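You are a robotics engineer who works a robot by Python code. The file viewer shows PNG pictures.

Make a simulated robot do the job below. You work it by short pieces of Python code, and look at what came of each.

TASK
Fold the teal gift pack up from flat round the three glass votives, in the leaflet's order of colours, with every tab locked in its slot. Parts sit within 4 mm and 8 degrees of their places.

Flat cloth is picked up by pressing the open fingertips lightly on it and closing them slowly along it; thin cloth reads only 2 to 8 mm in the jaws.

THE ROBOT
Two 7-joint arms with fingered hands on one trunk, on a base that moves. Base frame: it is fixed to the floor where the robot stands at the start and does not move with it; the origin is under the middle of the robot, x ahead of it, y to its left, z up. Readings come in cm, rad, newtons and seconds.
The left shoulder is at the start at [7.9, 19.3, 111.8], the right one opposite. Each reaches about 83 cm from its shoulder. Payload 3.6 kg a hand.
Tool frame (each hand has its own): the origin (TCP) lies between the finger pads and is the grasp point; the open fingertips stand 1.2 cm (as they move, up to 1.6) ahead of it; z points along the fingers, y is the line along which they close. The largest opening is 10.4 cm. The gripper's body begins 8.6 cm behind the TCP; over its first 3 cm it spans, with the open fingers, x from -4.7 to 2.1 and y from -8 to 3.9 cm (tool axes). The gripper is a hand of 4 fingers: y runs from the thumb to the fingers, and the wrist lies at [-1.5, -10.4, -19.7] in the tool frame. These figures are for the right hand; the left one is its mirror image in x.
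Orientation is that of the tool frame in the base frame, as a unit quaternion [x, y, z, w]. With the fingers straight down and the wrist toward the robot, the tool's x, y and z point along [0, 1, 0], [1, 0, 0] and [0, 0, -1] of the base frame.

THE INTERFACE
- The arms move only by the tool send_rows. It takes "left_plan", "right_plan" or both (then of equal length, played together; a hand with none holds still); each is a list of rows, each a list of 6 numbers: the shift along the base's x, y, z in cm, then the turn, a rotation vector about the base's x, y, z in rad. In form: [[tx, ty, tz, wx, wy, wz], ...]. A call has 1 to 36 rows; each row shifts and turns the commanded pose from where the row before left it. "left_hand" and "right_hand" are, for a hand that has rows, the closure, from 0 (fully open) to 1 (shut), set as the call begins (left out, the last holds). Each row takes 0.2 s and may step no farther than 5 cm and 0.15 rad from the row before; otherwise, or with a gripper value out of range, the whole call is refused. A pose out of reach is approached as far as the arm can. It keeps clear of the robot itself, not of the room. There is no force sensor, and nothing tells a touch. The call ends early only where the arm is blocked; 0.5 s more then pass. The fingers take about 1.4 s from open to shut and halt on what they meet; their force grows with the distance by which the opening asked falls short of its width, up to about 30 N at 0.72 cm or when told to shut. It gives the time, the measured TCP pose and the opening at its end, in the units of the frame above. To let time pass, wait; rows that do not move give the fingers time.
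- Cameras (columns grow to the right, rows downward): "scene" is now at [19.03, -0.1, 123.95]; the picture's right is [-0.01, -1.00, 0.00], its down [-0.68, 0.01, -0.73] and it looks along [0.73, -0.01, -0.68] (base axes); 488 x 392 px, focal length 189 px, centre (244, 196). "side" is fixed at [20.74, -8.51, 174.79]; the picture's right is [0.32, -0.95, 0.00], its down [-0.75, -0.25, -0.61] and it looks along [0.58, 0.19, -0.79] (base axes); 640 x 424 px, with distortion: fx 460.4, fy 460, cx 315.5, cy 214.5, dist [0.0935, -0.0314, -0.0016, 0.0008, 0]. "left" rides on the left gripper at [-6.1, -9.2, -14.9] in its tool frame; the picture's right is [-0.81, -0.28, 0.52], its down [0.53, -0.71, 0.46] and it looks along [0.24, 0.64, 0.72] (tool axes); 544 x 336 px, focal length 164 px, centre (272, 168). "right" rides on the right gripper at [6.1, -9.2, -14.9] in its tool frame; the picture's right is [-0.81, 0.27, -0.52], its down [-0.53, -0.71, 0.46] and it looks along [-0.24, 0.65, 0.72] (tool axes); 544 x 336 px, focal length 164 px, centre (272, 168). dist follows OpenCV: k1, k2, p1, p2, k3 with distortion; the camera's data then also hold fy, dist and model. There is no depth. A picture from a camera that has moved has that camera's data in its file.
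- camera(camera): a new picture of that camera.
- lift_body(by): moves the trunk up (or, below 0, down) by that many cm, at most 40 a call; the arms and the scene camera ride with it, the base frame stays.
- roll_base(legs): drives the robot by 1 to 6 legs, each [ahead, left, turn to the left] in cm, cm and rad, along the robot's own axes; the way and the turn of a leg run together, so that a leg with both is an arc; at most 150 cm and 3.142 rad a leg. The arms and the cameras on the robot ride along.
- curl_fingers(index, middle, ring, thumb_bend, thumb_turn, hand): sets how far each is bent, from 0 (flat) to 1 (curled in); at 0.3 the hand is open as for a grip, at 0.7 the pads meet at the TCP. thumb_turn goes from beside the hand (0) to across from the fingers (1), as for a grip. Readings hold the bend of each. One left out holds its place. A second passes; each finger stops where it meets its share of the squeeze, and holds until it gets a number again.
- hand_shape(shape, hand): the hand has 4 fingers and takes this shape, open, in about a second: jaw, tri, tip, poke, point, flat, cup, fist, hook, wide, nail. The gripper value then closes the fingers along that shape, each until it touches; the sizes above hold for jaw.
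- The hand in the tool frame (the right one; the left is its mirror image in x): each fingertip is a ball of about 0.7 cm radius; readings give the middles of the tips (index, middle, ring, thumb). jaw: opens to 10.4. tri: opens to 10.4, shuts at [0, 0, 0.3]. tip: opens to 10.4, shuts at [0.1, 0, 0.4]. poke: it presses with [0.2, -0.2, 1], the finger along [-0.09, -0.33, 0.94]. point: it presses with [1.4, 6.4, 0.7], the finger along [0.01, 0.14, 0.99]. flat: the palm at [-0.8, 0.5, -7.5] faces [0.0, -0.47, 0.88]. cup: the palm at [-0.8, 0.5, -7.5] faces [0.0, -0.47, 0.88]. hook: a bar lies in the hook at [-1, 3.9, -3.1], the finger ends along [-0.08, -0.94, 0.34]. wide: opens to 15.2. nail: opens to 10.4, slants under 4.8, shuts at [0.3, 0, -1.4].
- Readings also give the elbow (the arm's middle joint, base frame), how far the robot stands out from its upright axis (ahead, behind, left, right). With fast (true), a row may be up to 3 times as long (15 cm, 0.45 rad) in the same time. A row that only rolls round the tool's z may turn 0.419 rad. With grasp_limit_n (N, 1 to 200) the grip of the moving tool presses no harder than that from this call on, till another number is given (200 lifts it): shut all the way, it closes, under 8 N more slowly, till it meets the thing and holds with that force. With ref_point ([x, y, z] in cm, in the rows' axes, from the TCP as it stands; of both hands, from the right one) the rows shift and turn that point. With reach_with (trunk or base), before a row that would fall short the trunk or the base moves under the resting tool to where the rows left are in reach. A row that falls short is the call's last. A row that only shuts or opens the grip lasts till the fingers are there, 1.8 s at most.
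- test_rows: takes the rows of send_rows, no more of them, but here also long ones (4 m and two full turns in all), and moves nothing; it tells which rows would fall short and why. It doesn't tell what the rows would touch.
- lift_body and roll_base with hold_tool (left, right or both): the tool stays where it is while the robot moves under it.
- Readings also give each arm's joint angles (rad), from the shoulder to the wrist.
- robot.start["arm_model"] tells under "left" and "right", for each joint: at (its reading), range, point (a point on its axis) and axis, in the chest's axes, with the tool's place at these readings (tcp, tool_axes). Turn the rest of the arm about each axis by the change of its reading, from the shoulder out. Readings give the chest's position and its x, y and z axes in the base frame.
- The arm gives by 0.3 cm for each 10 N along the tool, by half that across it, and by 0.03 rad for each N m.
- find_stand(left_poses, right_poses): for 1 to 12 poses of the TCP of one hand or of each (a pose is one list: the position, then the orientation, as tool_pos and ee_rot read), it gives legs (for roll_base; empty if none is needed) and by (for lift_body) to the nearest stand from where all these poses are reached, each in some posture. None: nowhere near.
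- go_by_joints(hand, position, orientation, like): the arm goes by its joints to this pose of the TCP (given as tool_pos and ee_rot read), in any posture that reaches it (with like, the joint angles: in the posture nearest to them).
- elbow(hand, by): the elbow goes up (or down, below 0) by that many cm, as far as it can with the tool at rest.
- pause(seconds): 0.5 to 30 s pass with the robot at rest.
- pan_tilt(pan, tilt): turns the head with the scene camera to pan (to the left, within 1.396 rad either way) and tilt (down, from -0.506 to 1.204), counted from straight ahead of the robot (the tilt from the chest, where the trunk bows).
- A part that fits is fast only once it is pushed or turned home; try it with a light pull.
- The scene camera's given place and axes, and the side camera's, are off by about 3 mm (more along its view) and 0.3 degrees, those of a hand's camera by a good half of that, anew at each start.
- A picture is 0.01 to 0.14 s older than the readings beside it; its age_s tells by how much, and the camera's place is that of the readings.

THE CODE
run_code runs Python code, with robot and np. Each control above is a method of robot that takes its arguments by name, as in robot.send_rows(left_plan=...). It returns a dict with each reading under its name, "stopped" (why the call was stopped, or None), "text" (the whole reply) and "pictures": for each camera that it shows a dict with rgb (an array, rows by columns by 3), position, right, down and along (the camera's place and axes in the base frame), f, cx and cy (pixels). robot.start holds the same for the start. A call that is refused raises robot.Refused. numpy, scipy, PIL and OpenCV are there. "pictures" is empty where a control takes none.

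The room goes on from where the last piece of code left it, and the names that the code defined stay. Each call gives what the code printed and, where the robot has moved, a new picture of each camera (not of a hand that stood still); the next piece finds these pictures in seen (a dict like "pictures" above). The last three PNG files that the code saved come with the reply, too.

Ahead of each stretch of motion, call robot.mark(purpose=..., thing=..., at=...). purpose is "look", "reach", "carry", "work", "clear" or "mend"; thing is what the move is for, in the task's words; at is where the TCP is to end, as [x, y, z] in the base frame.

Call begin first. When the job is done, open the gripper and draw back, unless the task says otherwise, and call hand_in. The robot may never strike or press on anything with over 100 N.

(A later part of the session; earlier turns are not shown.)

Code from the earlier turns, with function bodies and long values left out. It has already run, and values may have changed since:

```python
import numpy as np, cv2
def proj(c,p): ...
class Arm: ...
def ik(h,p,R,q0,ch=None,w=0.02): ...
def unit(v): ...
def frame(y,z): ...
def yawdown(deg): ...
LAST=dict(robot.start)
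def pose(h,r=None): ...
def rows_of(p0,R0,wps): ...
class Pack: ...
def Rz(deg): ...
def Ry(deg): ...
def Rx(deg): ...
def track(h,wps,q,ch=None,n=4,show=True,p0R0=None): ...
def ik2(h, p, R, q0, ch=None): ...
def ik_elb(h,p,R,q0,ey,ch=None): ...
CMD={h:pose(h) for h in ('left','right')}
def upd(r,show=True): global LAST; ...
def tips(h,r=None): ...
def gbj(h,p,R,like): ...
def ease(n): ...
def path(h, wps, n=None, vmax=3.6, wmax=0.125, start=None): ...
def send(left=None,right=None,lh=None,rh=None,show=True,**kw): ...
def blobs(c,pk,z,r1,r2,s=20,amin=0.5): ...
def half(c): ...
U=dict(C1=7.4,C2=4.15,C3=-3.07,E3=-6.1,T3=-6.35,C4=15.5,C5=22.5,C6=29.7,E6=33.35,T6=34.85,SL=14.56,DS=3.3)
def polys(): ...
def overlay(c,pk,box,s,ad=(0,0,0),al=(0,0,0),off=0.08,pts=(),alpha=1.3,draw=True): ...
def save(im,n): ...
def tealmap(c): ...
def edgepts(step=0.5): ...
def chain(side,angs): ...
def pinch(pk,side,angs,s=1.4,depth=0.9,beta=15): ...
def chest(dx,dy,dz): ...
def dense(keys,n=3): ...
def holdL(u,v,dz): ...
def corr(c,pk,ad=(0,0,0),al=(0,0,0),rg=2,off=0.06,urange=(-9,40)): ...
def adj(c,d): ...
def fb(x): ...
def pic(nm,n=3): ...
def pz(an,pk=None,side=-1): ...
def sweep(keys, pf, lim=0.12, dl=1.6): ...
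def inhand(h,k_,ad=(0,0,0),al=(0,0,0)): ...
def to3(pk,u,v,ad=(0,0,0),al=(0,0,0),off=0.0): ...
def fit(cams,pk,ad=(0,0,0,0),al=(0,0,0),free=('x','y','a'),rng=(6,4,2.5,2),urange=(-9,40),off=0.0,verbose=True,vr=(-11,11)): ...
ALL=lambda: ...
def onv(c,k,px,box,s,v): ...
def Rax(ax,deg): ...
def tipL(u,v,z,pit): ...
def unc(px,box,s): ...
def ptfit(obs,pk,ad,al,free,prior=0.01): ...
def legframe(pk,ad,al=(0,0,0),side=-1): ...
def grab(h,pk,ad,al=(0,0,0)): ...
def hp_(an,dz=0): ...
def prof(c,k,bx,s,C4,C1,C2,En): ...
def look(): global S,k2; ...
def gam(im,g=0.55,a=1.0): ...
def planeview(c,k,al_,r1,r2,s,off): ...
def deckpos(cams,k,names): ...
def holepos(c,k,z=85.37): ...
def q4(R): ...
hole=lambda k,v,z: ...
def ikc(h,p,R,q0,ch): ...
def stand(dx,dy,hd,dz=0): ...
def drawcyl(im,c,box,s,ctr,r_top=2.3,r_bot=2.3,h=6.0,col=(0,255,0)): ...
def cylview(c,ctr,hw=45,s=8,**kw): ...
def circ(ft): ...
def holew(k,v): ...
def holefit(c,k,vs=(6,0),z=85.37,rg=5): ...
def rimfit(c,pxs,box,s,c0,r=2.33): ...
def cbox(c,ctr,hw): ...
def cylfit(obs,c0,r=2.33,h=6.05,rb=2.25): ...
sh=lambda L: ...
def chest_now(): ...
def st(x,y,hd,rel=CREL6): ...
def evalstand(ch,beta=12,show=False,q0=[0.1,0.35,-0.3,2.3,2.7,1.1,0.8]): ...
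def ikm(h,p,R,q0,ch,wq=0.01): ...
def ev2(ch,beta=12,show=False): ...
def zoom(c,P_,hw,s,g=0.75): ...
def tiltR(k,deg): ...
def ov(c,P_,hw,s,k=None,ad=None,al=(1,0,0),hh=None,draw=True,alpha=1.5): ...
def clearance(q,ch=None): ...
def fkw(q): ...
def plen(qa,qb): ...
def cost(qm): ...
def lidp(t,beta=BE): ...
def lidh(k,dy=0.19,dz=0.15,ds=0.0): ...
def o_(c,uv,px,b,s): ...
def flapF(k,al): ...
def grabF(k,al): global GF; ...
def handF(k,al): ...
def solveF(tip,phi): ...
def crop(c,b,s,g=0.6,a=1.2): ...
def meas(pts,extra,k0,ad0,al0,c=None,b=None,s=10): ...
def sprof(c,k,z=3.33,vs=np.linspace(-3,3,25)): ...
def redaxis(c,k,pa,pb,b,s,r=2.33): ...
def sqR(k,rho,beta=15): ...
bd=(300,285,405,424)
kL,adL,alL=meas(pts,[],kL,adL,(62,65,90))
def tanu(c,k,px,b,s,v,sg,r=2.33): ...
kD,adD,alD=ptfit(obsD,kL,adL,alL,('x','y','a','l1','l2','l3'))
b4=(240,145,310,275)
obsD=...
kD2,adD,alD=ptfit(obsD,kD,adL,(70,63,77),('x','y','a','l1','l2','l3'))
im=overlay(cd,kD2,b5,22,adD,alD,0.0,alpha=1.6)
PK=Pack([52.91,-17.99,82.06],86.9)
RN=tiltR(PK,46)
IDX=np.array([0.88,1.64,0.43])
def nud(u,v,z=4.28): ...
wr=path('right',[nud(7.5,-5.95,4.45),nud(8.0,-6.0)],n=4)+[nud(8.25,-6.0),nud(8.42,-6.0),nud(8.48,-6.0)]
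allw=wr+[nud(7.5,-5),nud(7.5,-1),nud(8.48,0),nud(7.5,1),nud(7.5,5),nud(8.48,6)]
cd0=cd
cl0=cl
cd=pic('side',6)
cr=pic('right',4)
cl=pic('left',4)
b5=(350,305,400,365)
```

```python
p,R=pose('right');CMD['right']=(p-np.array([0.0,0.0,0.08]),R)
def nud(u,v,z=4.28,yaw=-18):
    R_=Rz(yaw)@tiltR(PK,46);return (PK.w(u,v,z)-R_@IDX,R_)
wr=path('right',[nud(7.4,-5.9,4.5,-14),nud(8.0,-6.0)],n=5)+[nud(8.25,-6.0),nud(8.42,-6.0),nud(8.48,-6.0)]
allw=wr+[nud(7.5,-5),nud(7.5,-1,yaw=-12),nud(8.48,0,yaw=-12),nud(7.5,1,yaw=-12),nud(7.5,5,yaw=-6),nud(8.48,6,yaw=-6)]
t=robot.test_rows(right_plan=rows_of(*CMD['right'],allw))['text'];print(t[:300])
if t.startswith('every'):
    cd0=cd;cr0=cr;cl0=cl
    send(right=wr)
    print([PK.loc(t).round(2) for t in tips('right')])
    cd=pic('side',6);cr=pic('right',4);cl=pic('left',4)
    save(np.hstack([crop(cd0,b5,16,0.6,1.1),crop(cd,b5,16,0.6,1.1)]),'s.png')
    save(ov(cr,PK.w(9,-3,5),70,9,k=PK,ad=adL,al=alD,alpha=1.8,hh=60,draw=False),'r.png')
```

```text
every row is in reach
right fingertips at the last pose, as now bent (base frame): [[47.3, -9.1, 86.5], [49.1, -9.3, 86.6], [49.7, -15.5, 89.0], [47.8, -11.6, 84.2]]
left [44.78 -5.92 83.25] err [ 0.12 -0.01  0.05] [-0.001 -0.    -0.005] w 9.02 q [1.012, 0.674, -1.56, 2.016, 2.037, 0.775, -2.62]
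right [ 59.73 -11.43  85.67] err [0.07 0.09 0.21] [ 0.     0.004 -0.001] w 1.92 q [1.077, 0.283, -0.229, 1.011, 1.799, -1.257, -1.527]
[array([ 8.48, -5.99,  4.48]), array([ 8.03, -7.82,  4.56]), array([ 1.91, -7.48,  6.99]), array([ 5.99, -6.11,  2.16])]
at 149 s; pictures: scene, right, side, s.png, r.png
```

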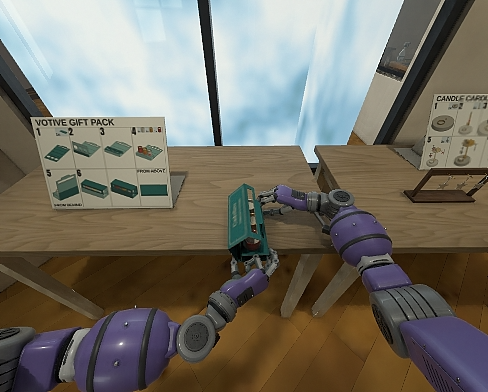

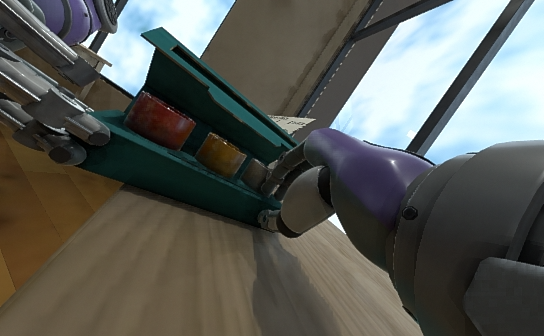

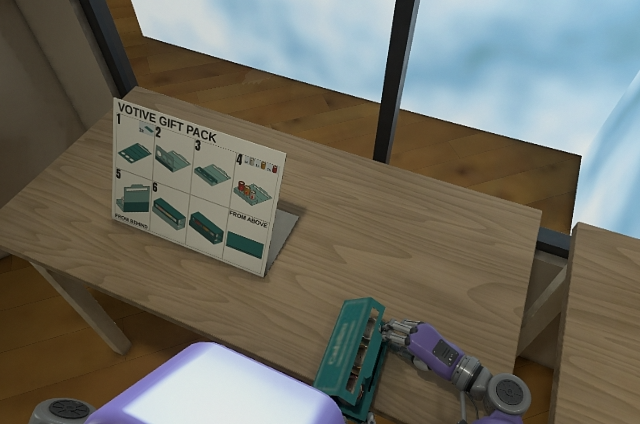

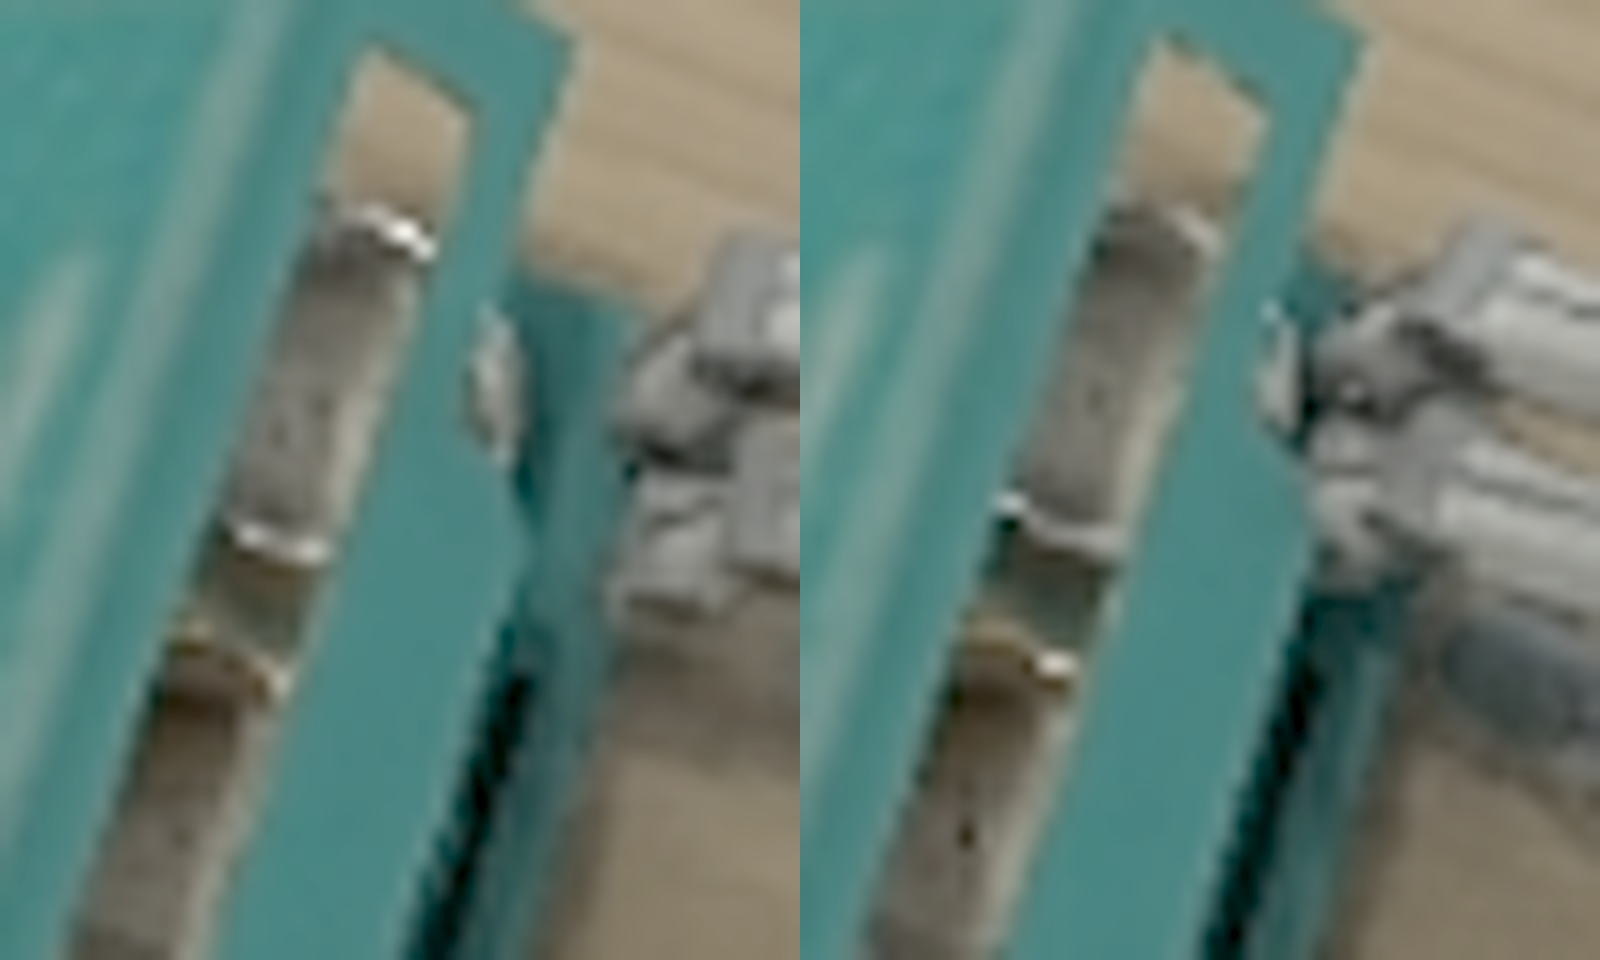

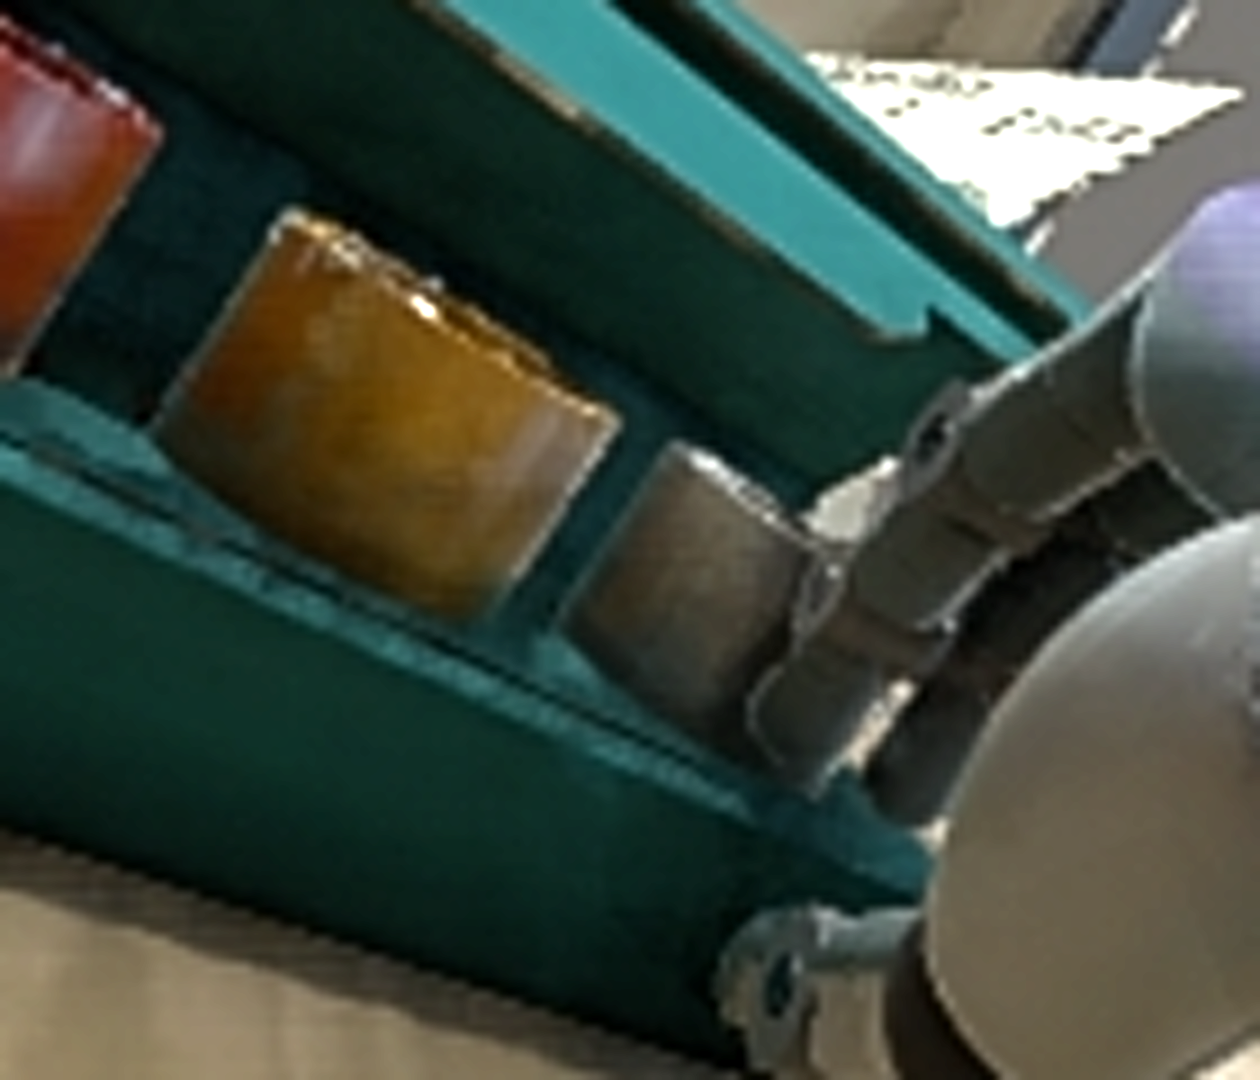

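```python
Z=4.15
wa=[nud(8.1,-5.9,4.25),nud(7.6,-4.7,4.35,-17),nud(7.45,-2.7,4.35,-15),nud(7.6,-0.9,4.25,-13),nud(7.95,-0.1,Z,-12),nud(8.25,0,Z,-12),nud(8.43,0,Z,-12),nud(8.48,0,Z,-12)]
wb=[nud(8.1,0.1,4.25,-12),nud(7.6,1.3,4.35,-11),nud(7.45,3.3,4.35,-9),nud(7.6,5.1,4.25,-7),nud(7.95,5.9,Z,-6),nud(8.2,6,Z,-6),nud(8.36,6,Z,-6),nud(8.41,6,Z,-6)]
t=robot.test_rows(right_plan=rows_of(*CMD['right'],wa+wb))['text'];print(t[:300])
if t.startswith('every'):
    cl0=cl;cd1=cd
    robot.mark(purpose='mend',thing='amber and red votives (centre them in the pack)',at=wb[-1][0].tolist())
    send(right=wa+wb)
    print([PK.loc(t).round(2) for t in tips('right')])
    cd=pic('side',6);cr=pic('right',4);cl=pic('left',5)
    save(np.hstack([crop(cd0,bd,9,0.6,1.1),crop(cd,bd,9,0.6,1.1)]),'s.png')
    save(np.hstack([crop(cl0,b4,10,0.5,1.4),crop(cl,b4,10,0.5,1.4)]),'l.png')
```

```text
every row is in reach
right fingertips at the last pose, as now bent (base frame): [[47.3, -9.2, 86.4], [49.1, -9.4, 86.4], [49.7, -15.6, 88.9], [47.8, -11.7, 84.1]]
left [44.76 -5.86 83.14] err [ 0.1   0.05 -0.06] [ 0.003  0.003 -0.003] w 9.1 q [1.011, 0.674, -1.56, 2.018, 2.042, 0.78, -2.627]
right [ 47.92 -10.84  85.5 ] err [-0.09 -0.    0.17] [-0.001  0.005 -0.002] w 1.93 q [0.806, 0.393, -0.204, 1.414, 1.862, -1.389, -1.438]
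[array([8.26, 6.11, 4.23]), array([8.24, 4.26, 4.38]), array([2.19, 3.33, 6.82]), array([5.89, 5.51, 1.99])]
at 153 s; pictures: scene, right, side, s.png, l.png
```

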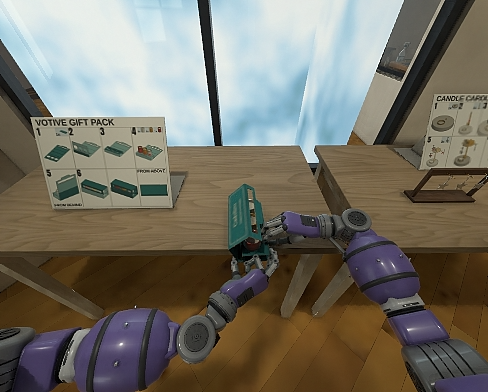

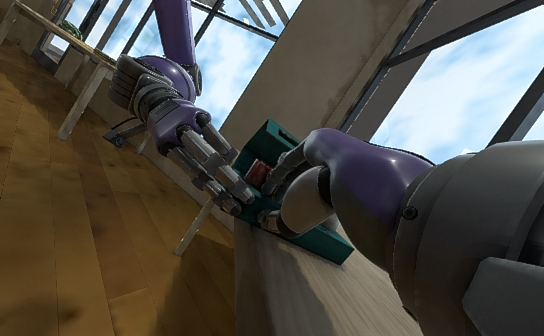

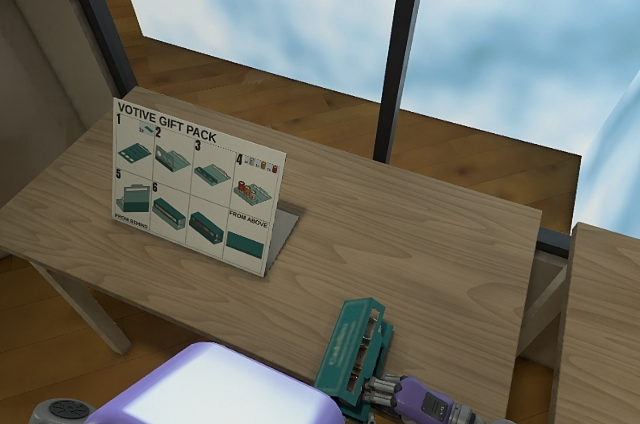

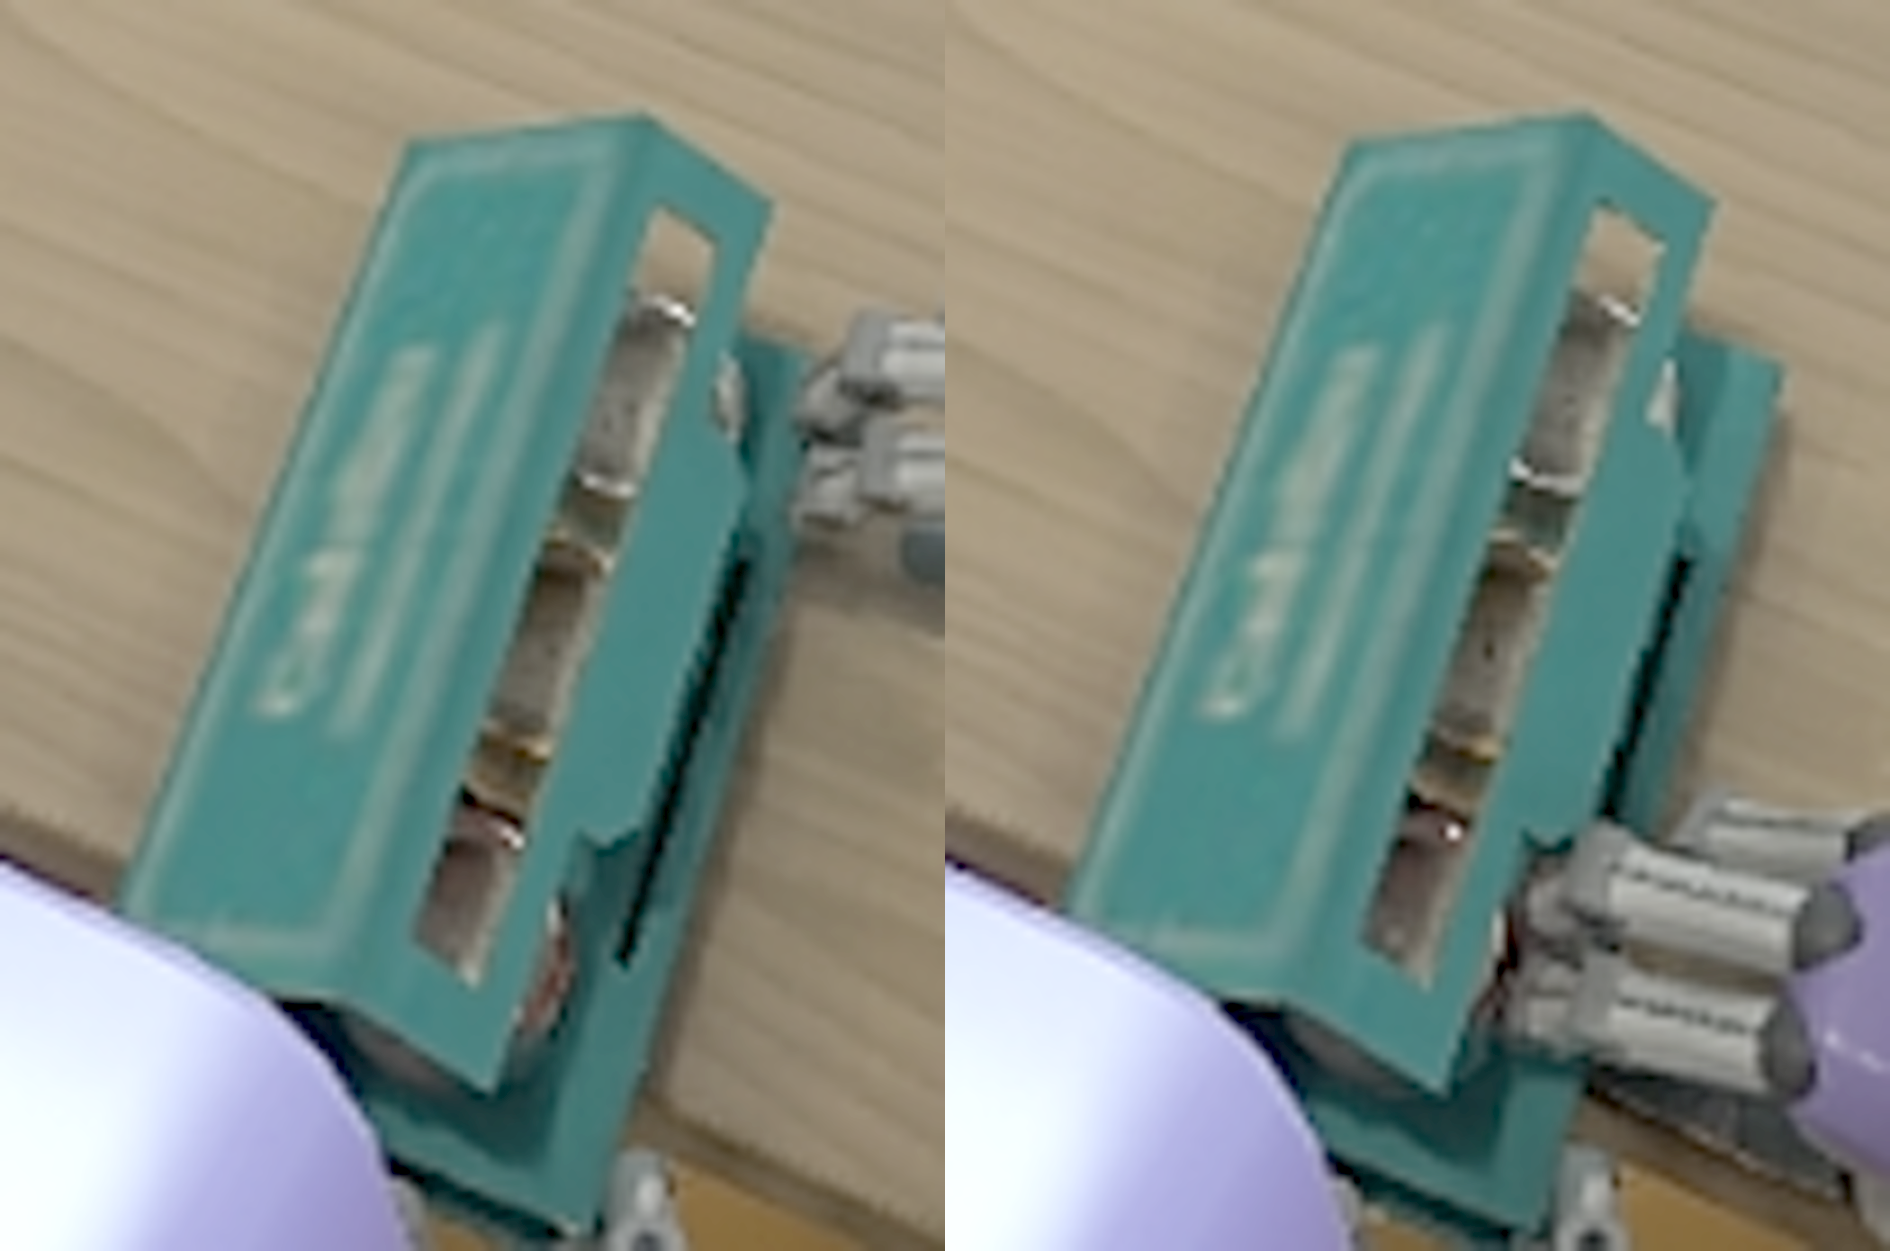

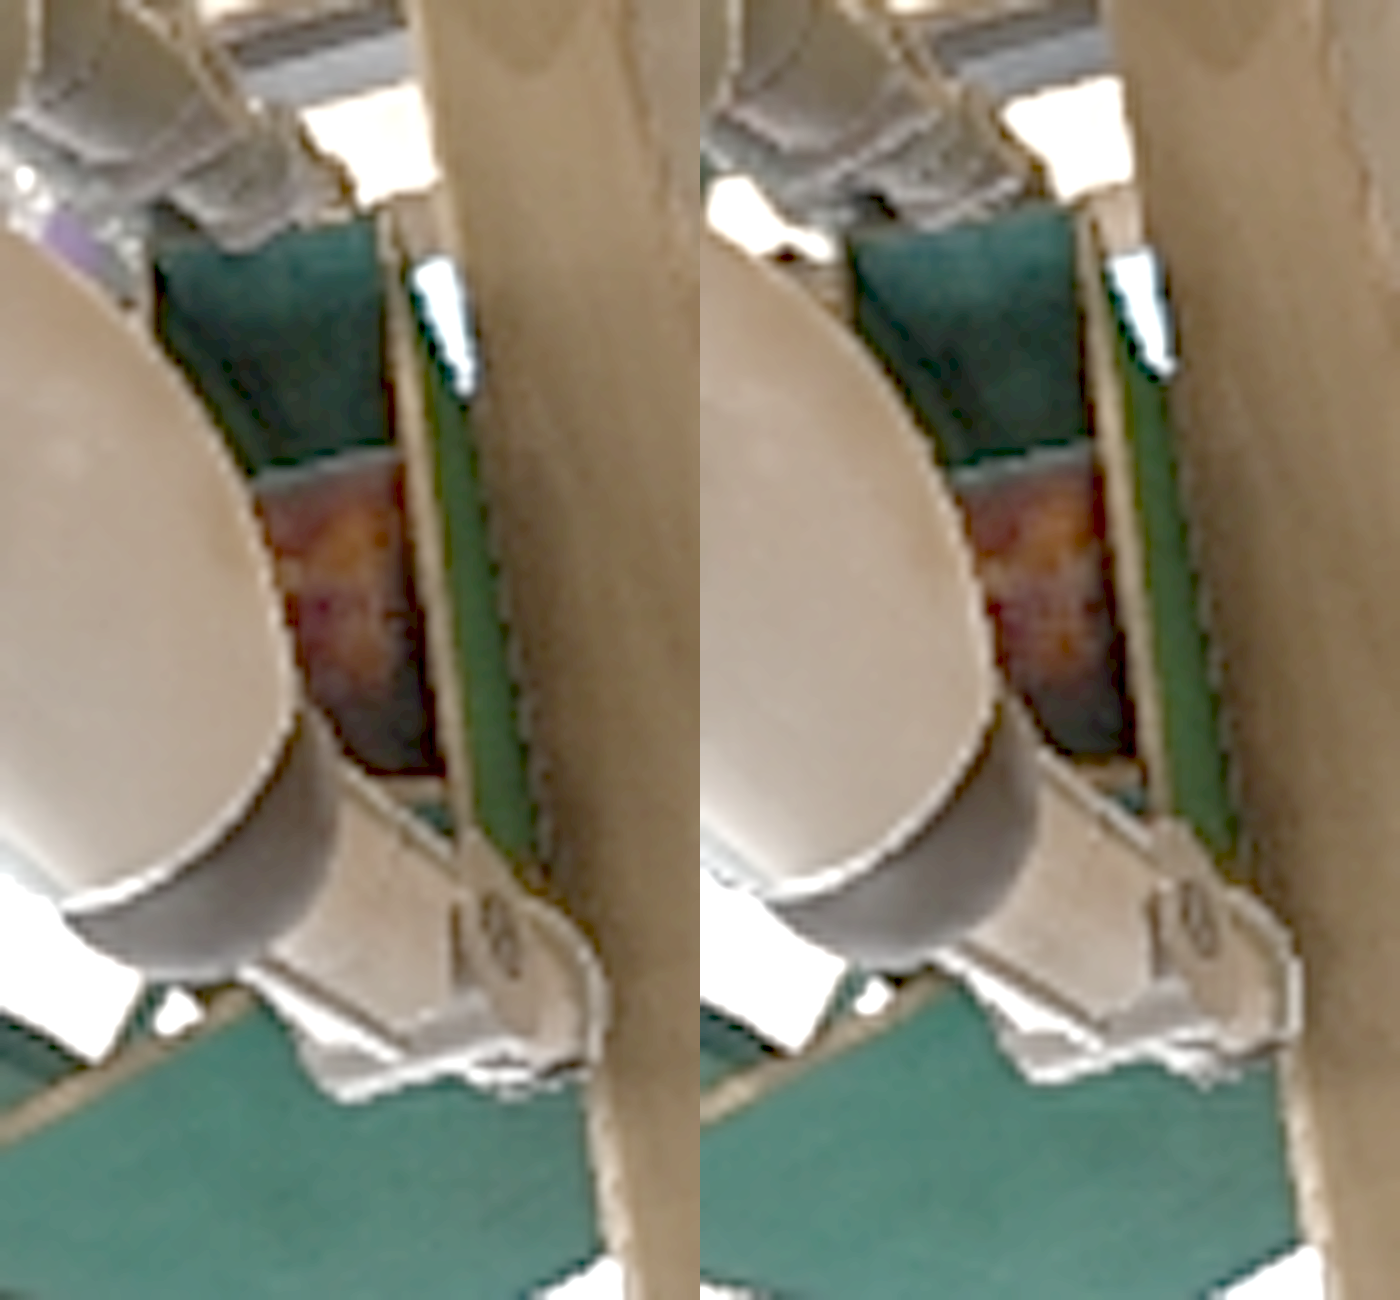

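```python
S6=1.45;DEP=0.7;BE=10
pp,Rp=pinch(PK,1,(65,63,77),S6,DEP,BE);ppre=pp-3.2*Rp[:,2]
p,R=CMD['left']
w1=[(p,R),(p-0.9*R[:,2],R),(p-2.3*R[:,2],R),(p-3.3*R[:,2]+[0,0,0.3],R)]
w2=path('left',[(ppre,Rp)],start=w1[-1],wmax=0.135)
print([PK.loc(a[0]).round(1) for a in w1+w2])
t=robot.test_rows(left_plan=rows_of(p,R,w1+w2+[(pp,Rp)]))['text'];print(t[:300])
if t.startswith('every'):
    send(right=[nud(8.55,6,Z,-6),nud(8.55,6,Z,-6)],show=False)
    robot.mark(purpose='mend',thing="teal gift pack's window flap (grip it again)",at=pp.tolist())
    send(left=w1,right=[nud(8.1,5.9,4.25,-6),nud(7.6,5.0,4.35,-7),nud(7.4,3.6,4.4,-9),nud(7.4,2.8,4.4,-10)],lh=0.0,show=False)
    send(left=w2,lh=0.75)
    cd=pic('side',6);cl=pic('left',8)
    save(crop(cd,bd,9,0.6,1.1),'s.png')
    q=proj(half(cl),PK.w(13,9.8,6));bl=(int(q[0])-75,min(int(q[1])-75,186),int(q[0])+75,min(int(q[1])-75,186)+150);print(bl,PK.loc(cl['position']))
    save(crop(cl,bl,9,0.55,1.25),'l.png')
```

```text
[array([11.6,  8.9,  1.1]), array([11.7,  9.8,  1.4]), array([11.8, 11.1,  1.7]), array([11.8, 12.1,  2.3]), array([11.9, 12.1,  2.9]), array([12.1, 12.1,  4.1]), array([12.3, 12.1,  5.3]), array([12.5, 12.2,  6.5]), array([12.6, 12.2,  7.7]), array([12.8, 12.2,  9. ]), array([13. , 12.2, 10.2]), array([13.1, 12.2, 11.2]), array([13.2, 12.3, 11.6])]
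every row is in reach
left fingertips at the last pose, as now bent (base frame): [[44.7, -7.9, 97.9], [45.0, -6.4, 98.7], [38.8, -1.0, 94.6], [45.1, -2.9, 89.2]]
left [41.36 -4.15 93.83] err [-0.03 -0.02  0.13] [-0.001 -0.005  0.004] w 2.7 q [0.846, 0.628, -1.503, 2.035, 1.358, 1.189, -1.672]
right [ 51.08 -11.89  85.63] err [0.04 0.17 0.05] [ 0.003 -0.004 -0.004] w 2.06 q [0.86, 0.377, -0.187, 1.335, 1.848, -1.36, -1.45]
(244, 163, 394, 313) [14.079 28.047  1.778]
at 157 s; pictures: scene, right, left, side, s.png, l.png
```

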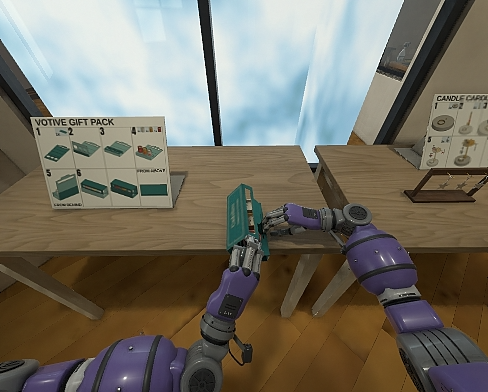

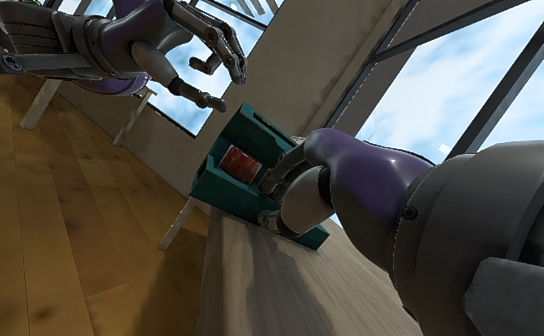

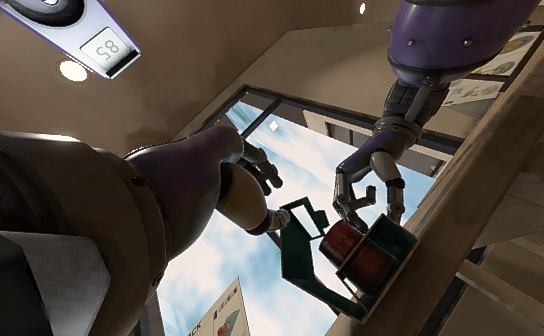

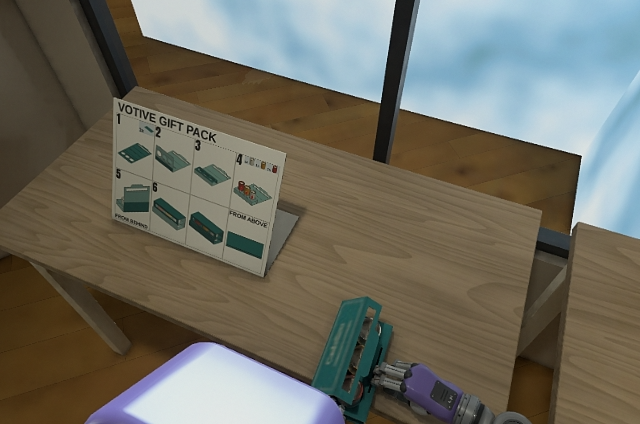

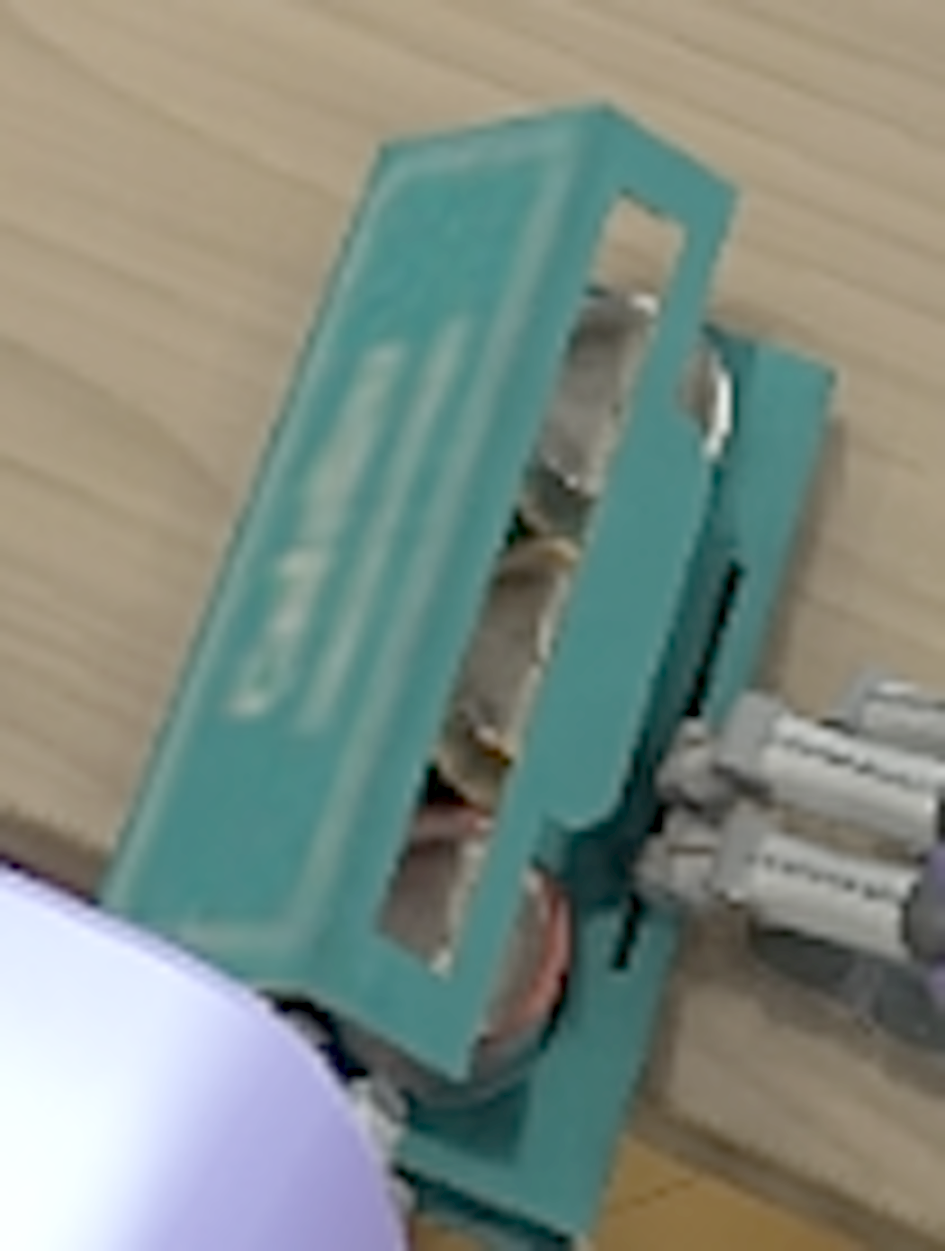

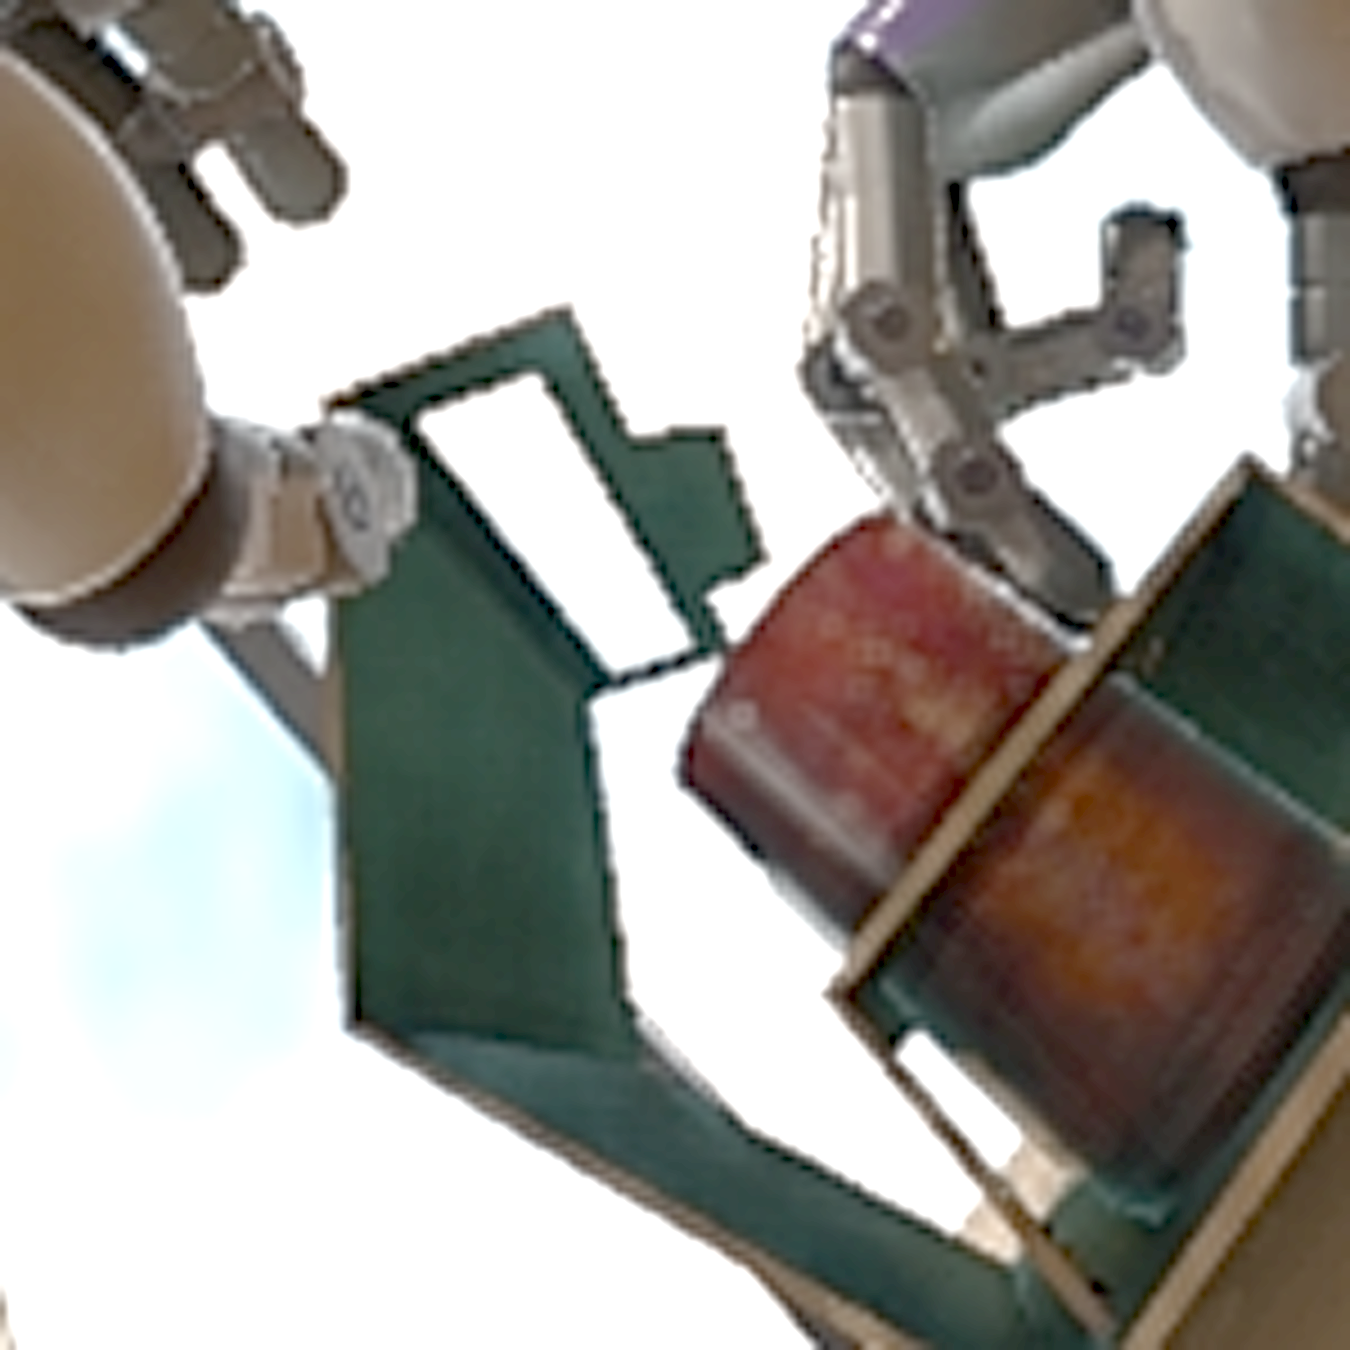

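```python
bl=(270,190,425,330)
save(crop(cl,bl,10,0.55,1.25),'l.png')
```

```text
at 157 s; pictures: l.png
```

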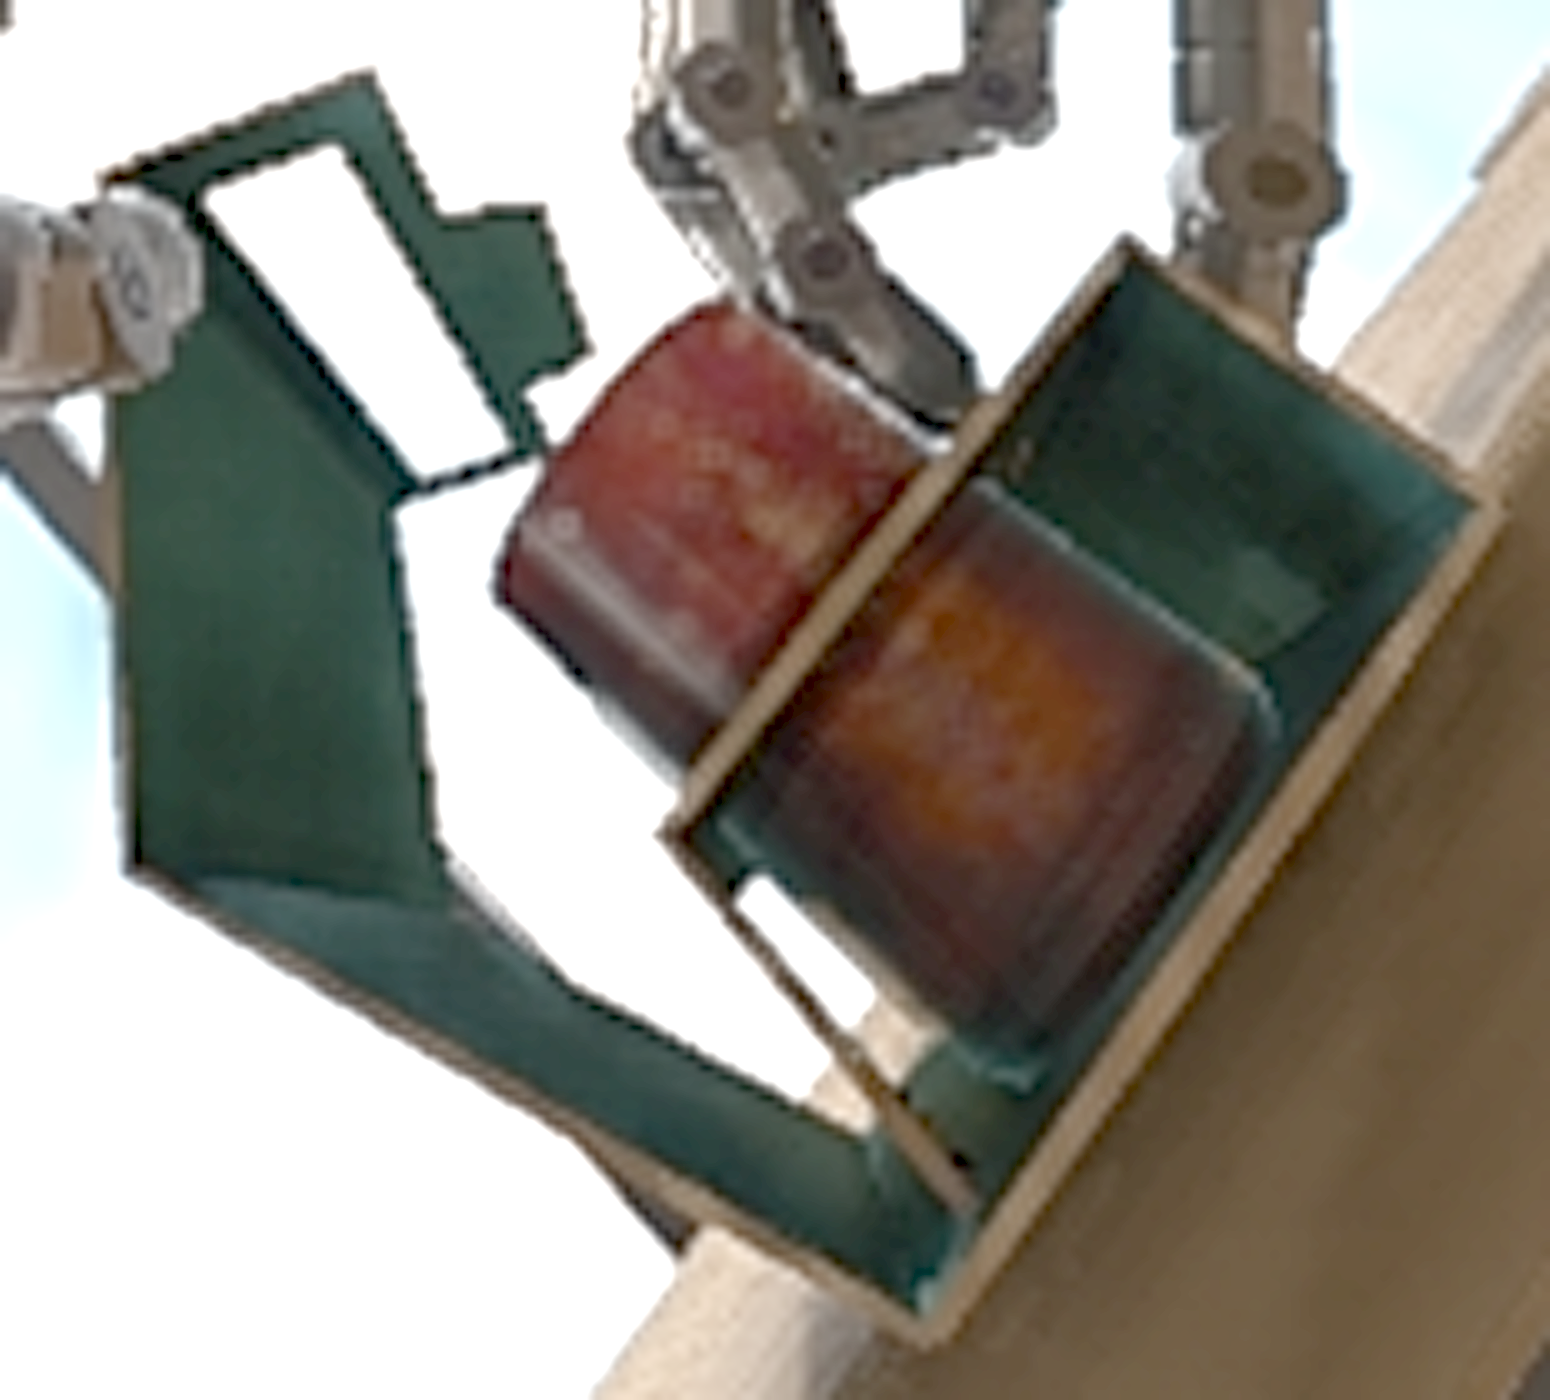

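```python
pts={'C1':(1492,508),'C2':(1128,243),'C3':(668,832),'leg':(972,1208),'C4':(925,1332),'C5':(130,865),'C6':(105,182),'E6':(372,72),'C6f':(396,502),'E6f':(546,450),'C5f':(445,900)}
kL,adL,alL=meas(pts,[],PK,adL,(68,62,77))
Q={k:onv(cl,kL,px,bl,10,9.8) for k,px in pts.items() if not k.endswith('f')};print({k:v.round(2) for k,v in Q.items()})
for a,b_ in (('C1','C2'),('C2','C3'),('leg','C3'),('C1','C4'),('C4','C5'),('C5','C6'),('C6','E6')): print(a,b_,np.linalg.norm(Q[a]-Q[b_]).round(2),np.degrees(np.arctan2(*(Q[b_]-Q[a])[::-1])).round(1))
print('red',tanu(cl,kL,(850,380),bl,10,6,1),tanu(cl,kL,(1150,598),bl,10,6,1),tanu(cl,kL,(540,645),bl,10,6,-1),tanu(cl,kL,(860,965),bl,10,6,-1))
print('tab tip near',onv(cl,kL,(545,208),bl,10,3.8),'root',onv(cl,kL,(440,218),bl,10,4.5))
print('right fingers',[onv(cl,kL,px,bl,10,v).round(2) for px,v in (((632,145),0.9),((660,195),0.9),((735,285),0.9),((780,280),2.8),((940,432),2.8))],[kL.loc(t).round(2) for t in tips('right')])
obsD=[o_(cd,uv,px,bd,9) for uv,px in [((22.5,-9.8),(383,149)),((29.7,-9.8),(604,101)),((33.35,-9.8),(738,190)),((33.35,9.8),(466,1080)),((3.3,4.6),(620,970)),((3.3,-4.6),(736,563)),((4.15,-9.8),(836,372))]]
kD2,adD,alD=ptfit(obsD,kD2,adL,alL,('x','y','a','l1','l2','l3'))
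im=overlay(cd,kD2,bd,9,adD,alD,0.0,alpha=1.6,draw=False)
for v in (6,0,-6): im=drawcyl(im,cd,np.array(bd),9,kD2.w(11.37,v,6.1),h=0,col=(255,0,255))
save(im,'s.png')
```

```text
{'x': 53.38, 'y': -17.86, 'z': 82.01, 'a': 87.34, 'd1': 82.22, 'd2': 97.97, 'l1': 68.6, 'l2': 62.17, 'l3': 77.85, 'd3': 81.97} [-0.4  0.4 -0.6 -0.8  0.1  0.2 -0.1 -0.1  0.1  0.1  0.5 -0.2 -0.7 -0.5 -0.2 -0.3  0.   0.6  1.2  0.1  1.2  1.4]
tip [8.83 0.   9.5 ] E6 [10.15 -0.   10.22] C6 [13.35 -0.   11.97] slot [7.81 0.   3.22] phi 208.6
{'C1': array([ 7.35, -0.01]), 'C2': array([7.  , 3.15]), 'C3': array([14.17,  3.22]), 'leg': array([14.59,  0.18]), 'C4': array([15.5 ,  0.01]), 'C5': array([18.1 ,  6.54]), 'C6': array([13.34, 11.85]), 'E6': array([10.17, 10.18])}
C1 C2 3.17 96.4
C2 C3 7.17 0.6
leg C3 3.06 97.9
C1 C4 8.15 0.1
C4 C5 7.03 68.3
C5 C6 7.13 131.9
C6 E6 3.58 -152.3
red 11.26 11.26 11.34 11.44
tab tip near [8.968 9.442] root [10.18  10.269]
right fingers [array([6.62, 9.93]), array([7.04, 9.1 ]), array([7.53, 7.42]), array([7.53, 6.62]), array([7.97, 4.02])] [array([7.5 , 3.17, 4.5 ]), array([7.13, 1.37, 4.58]), array([1.01, 0.94, 7.  ]), array([4.9 , 2.78, 2.16])]
{'x': 52.99, 'y': -17.79, 'a': 87.77, 'l1': 69.58, 'l2': 61.43, 'l3': 77.66} [ 0.1 -0.3 -0.   0.1  0.1 -0.3 -0.2  0.4  0.1  0.1  0.2  0.2 -0.2 -0.3]
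at 157 s; pictures: s.png
```

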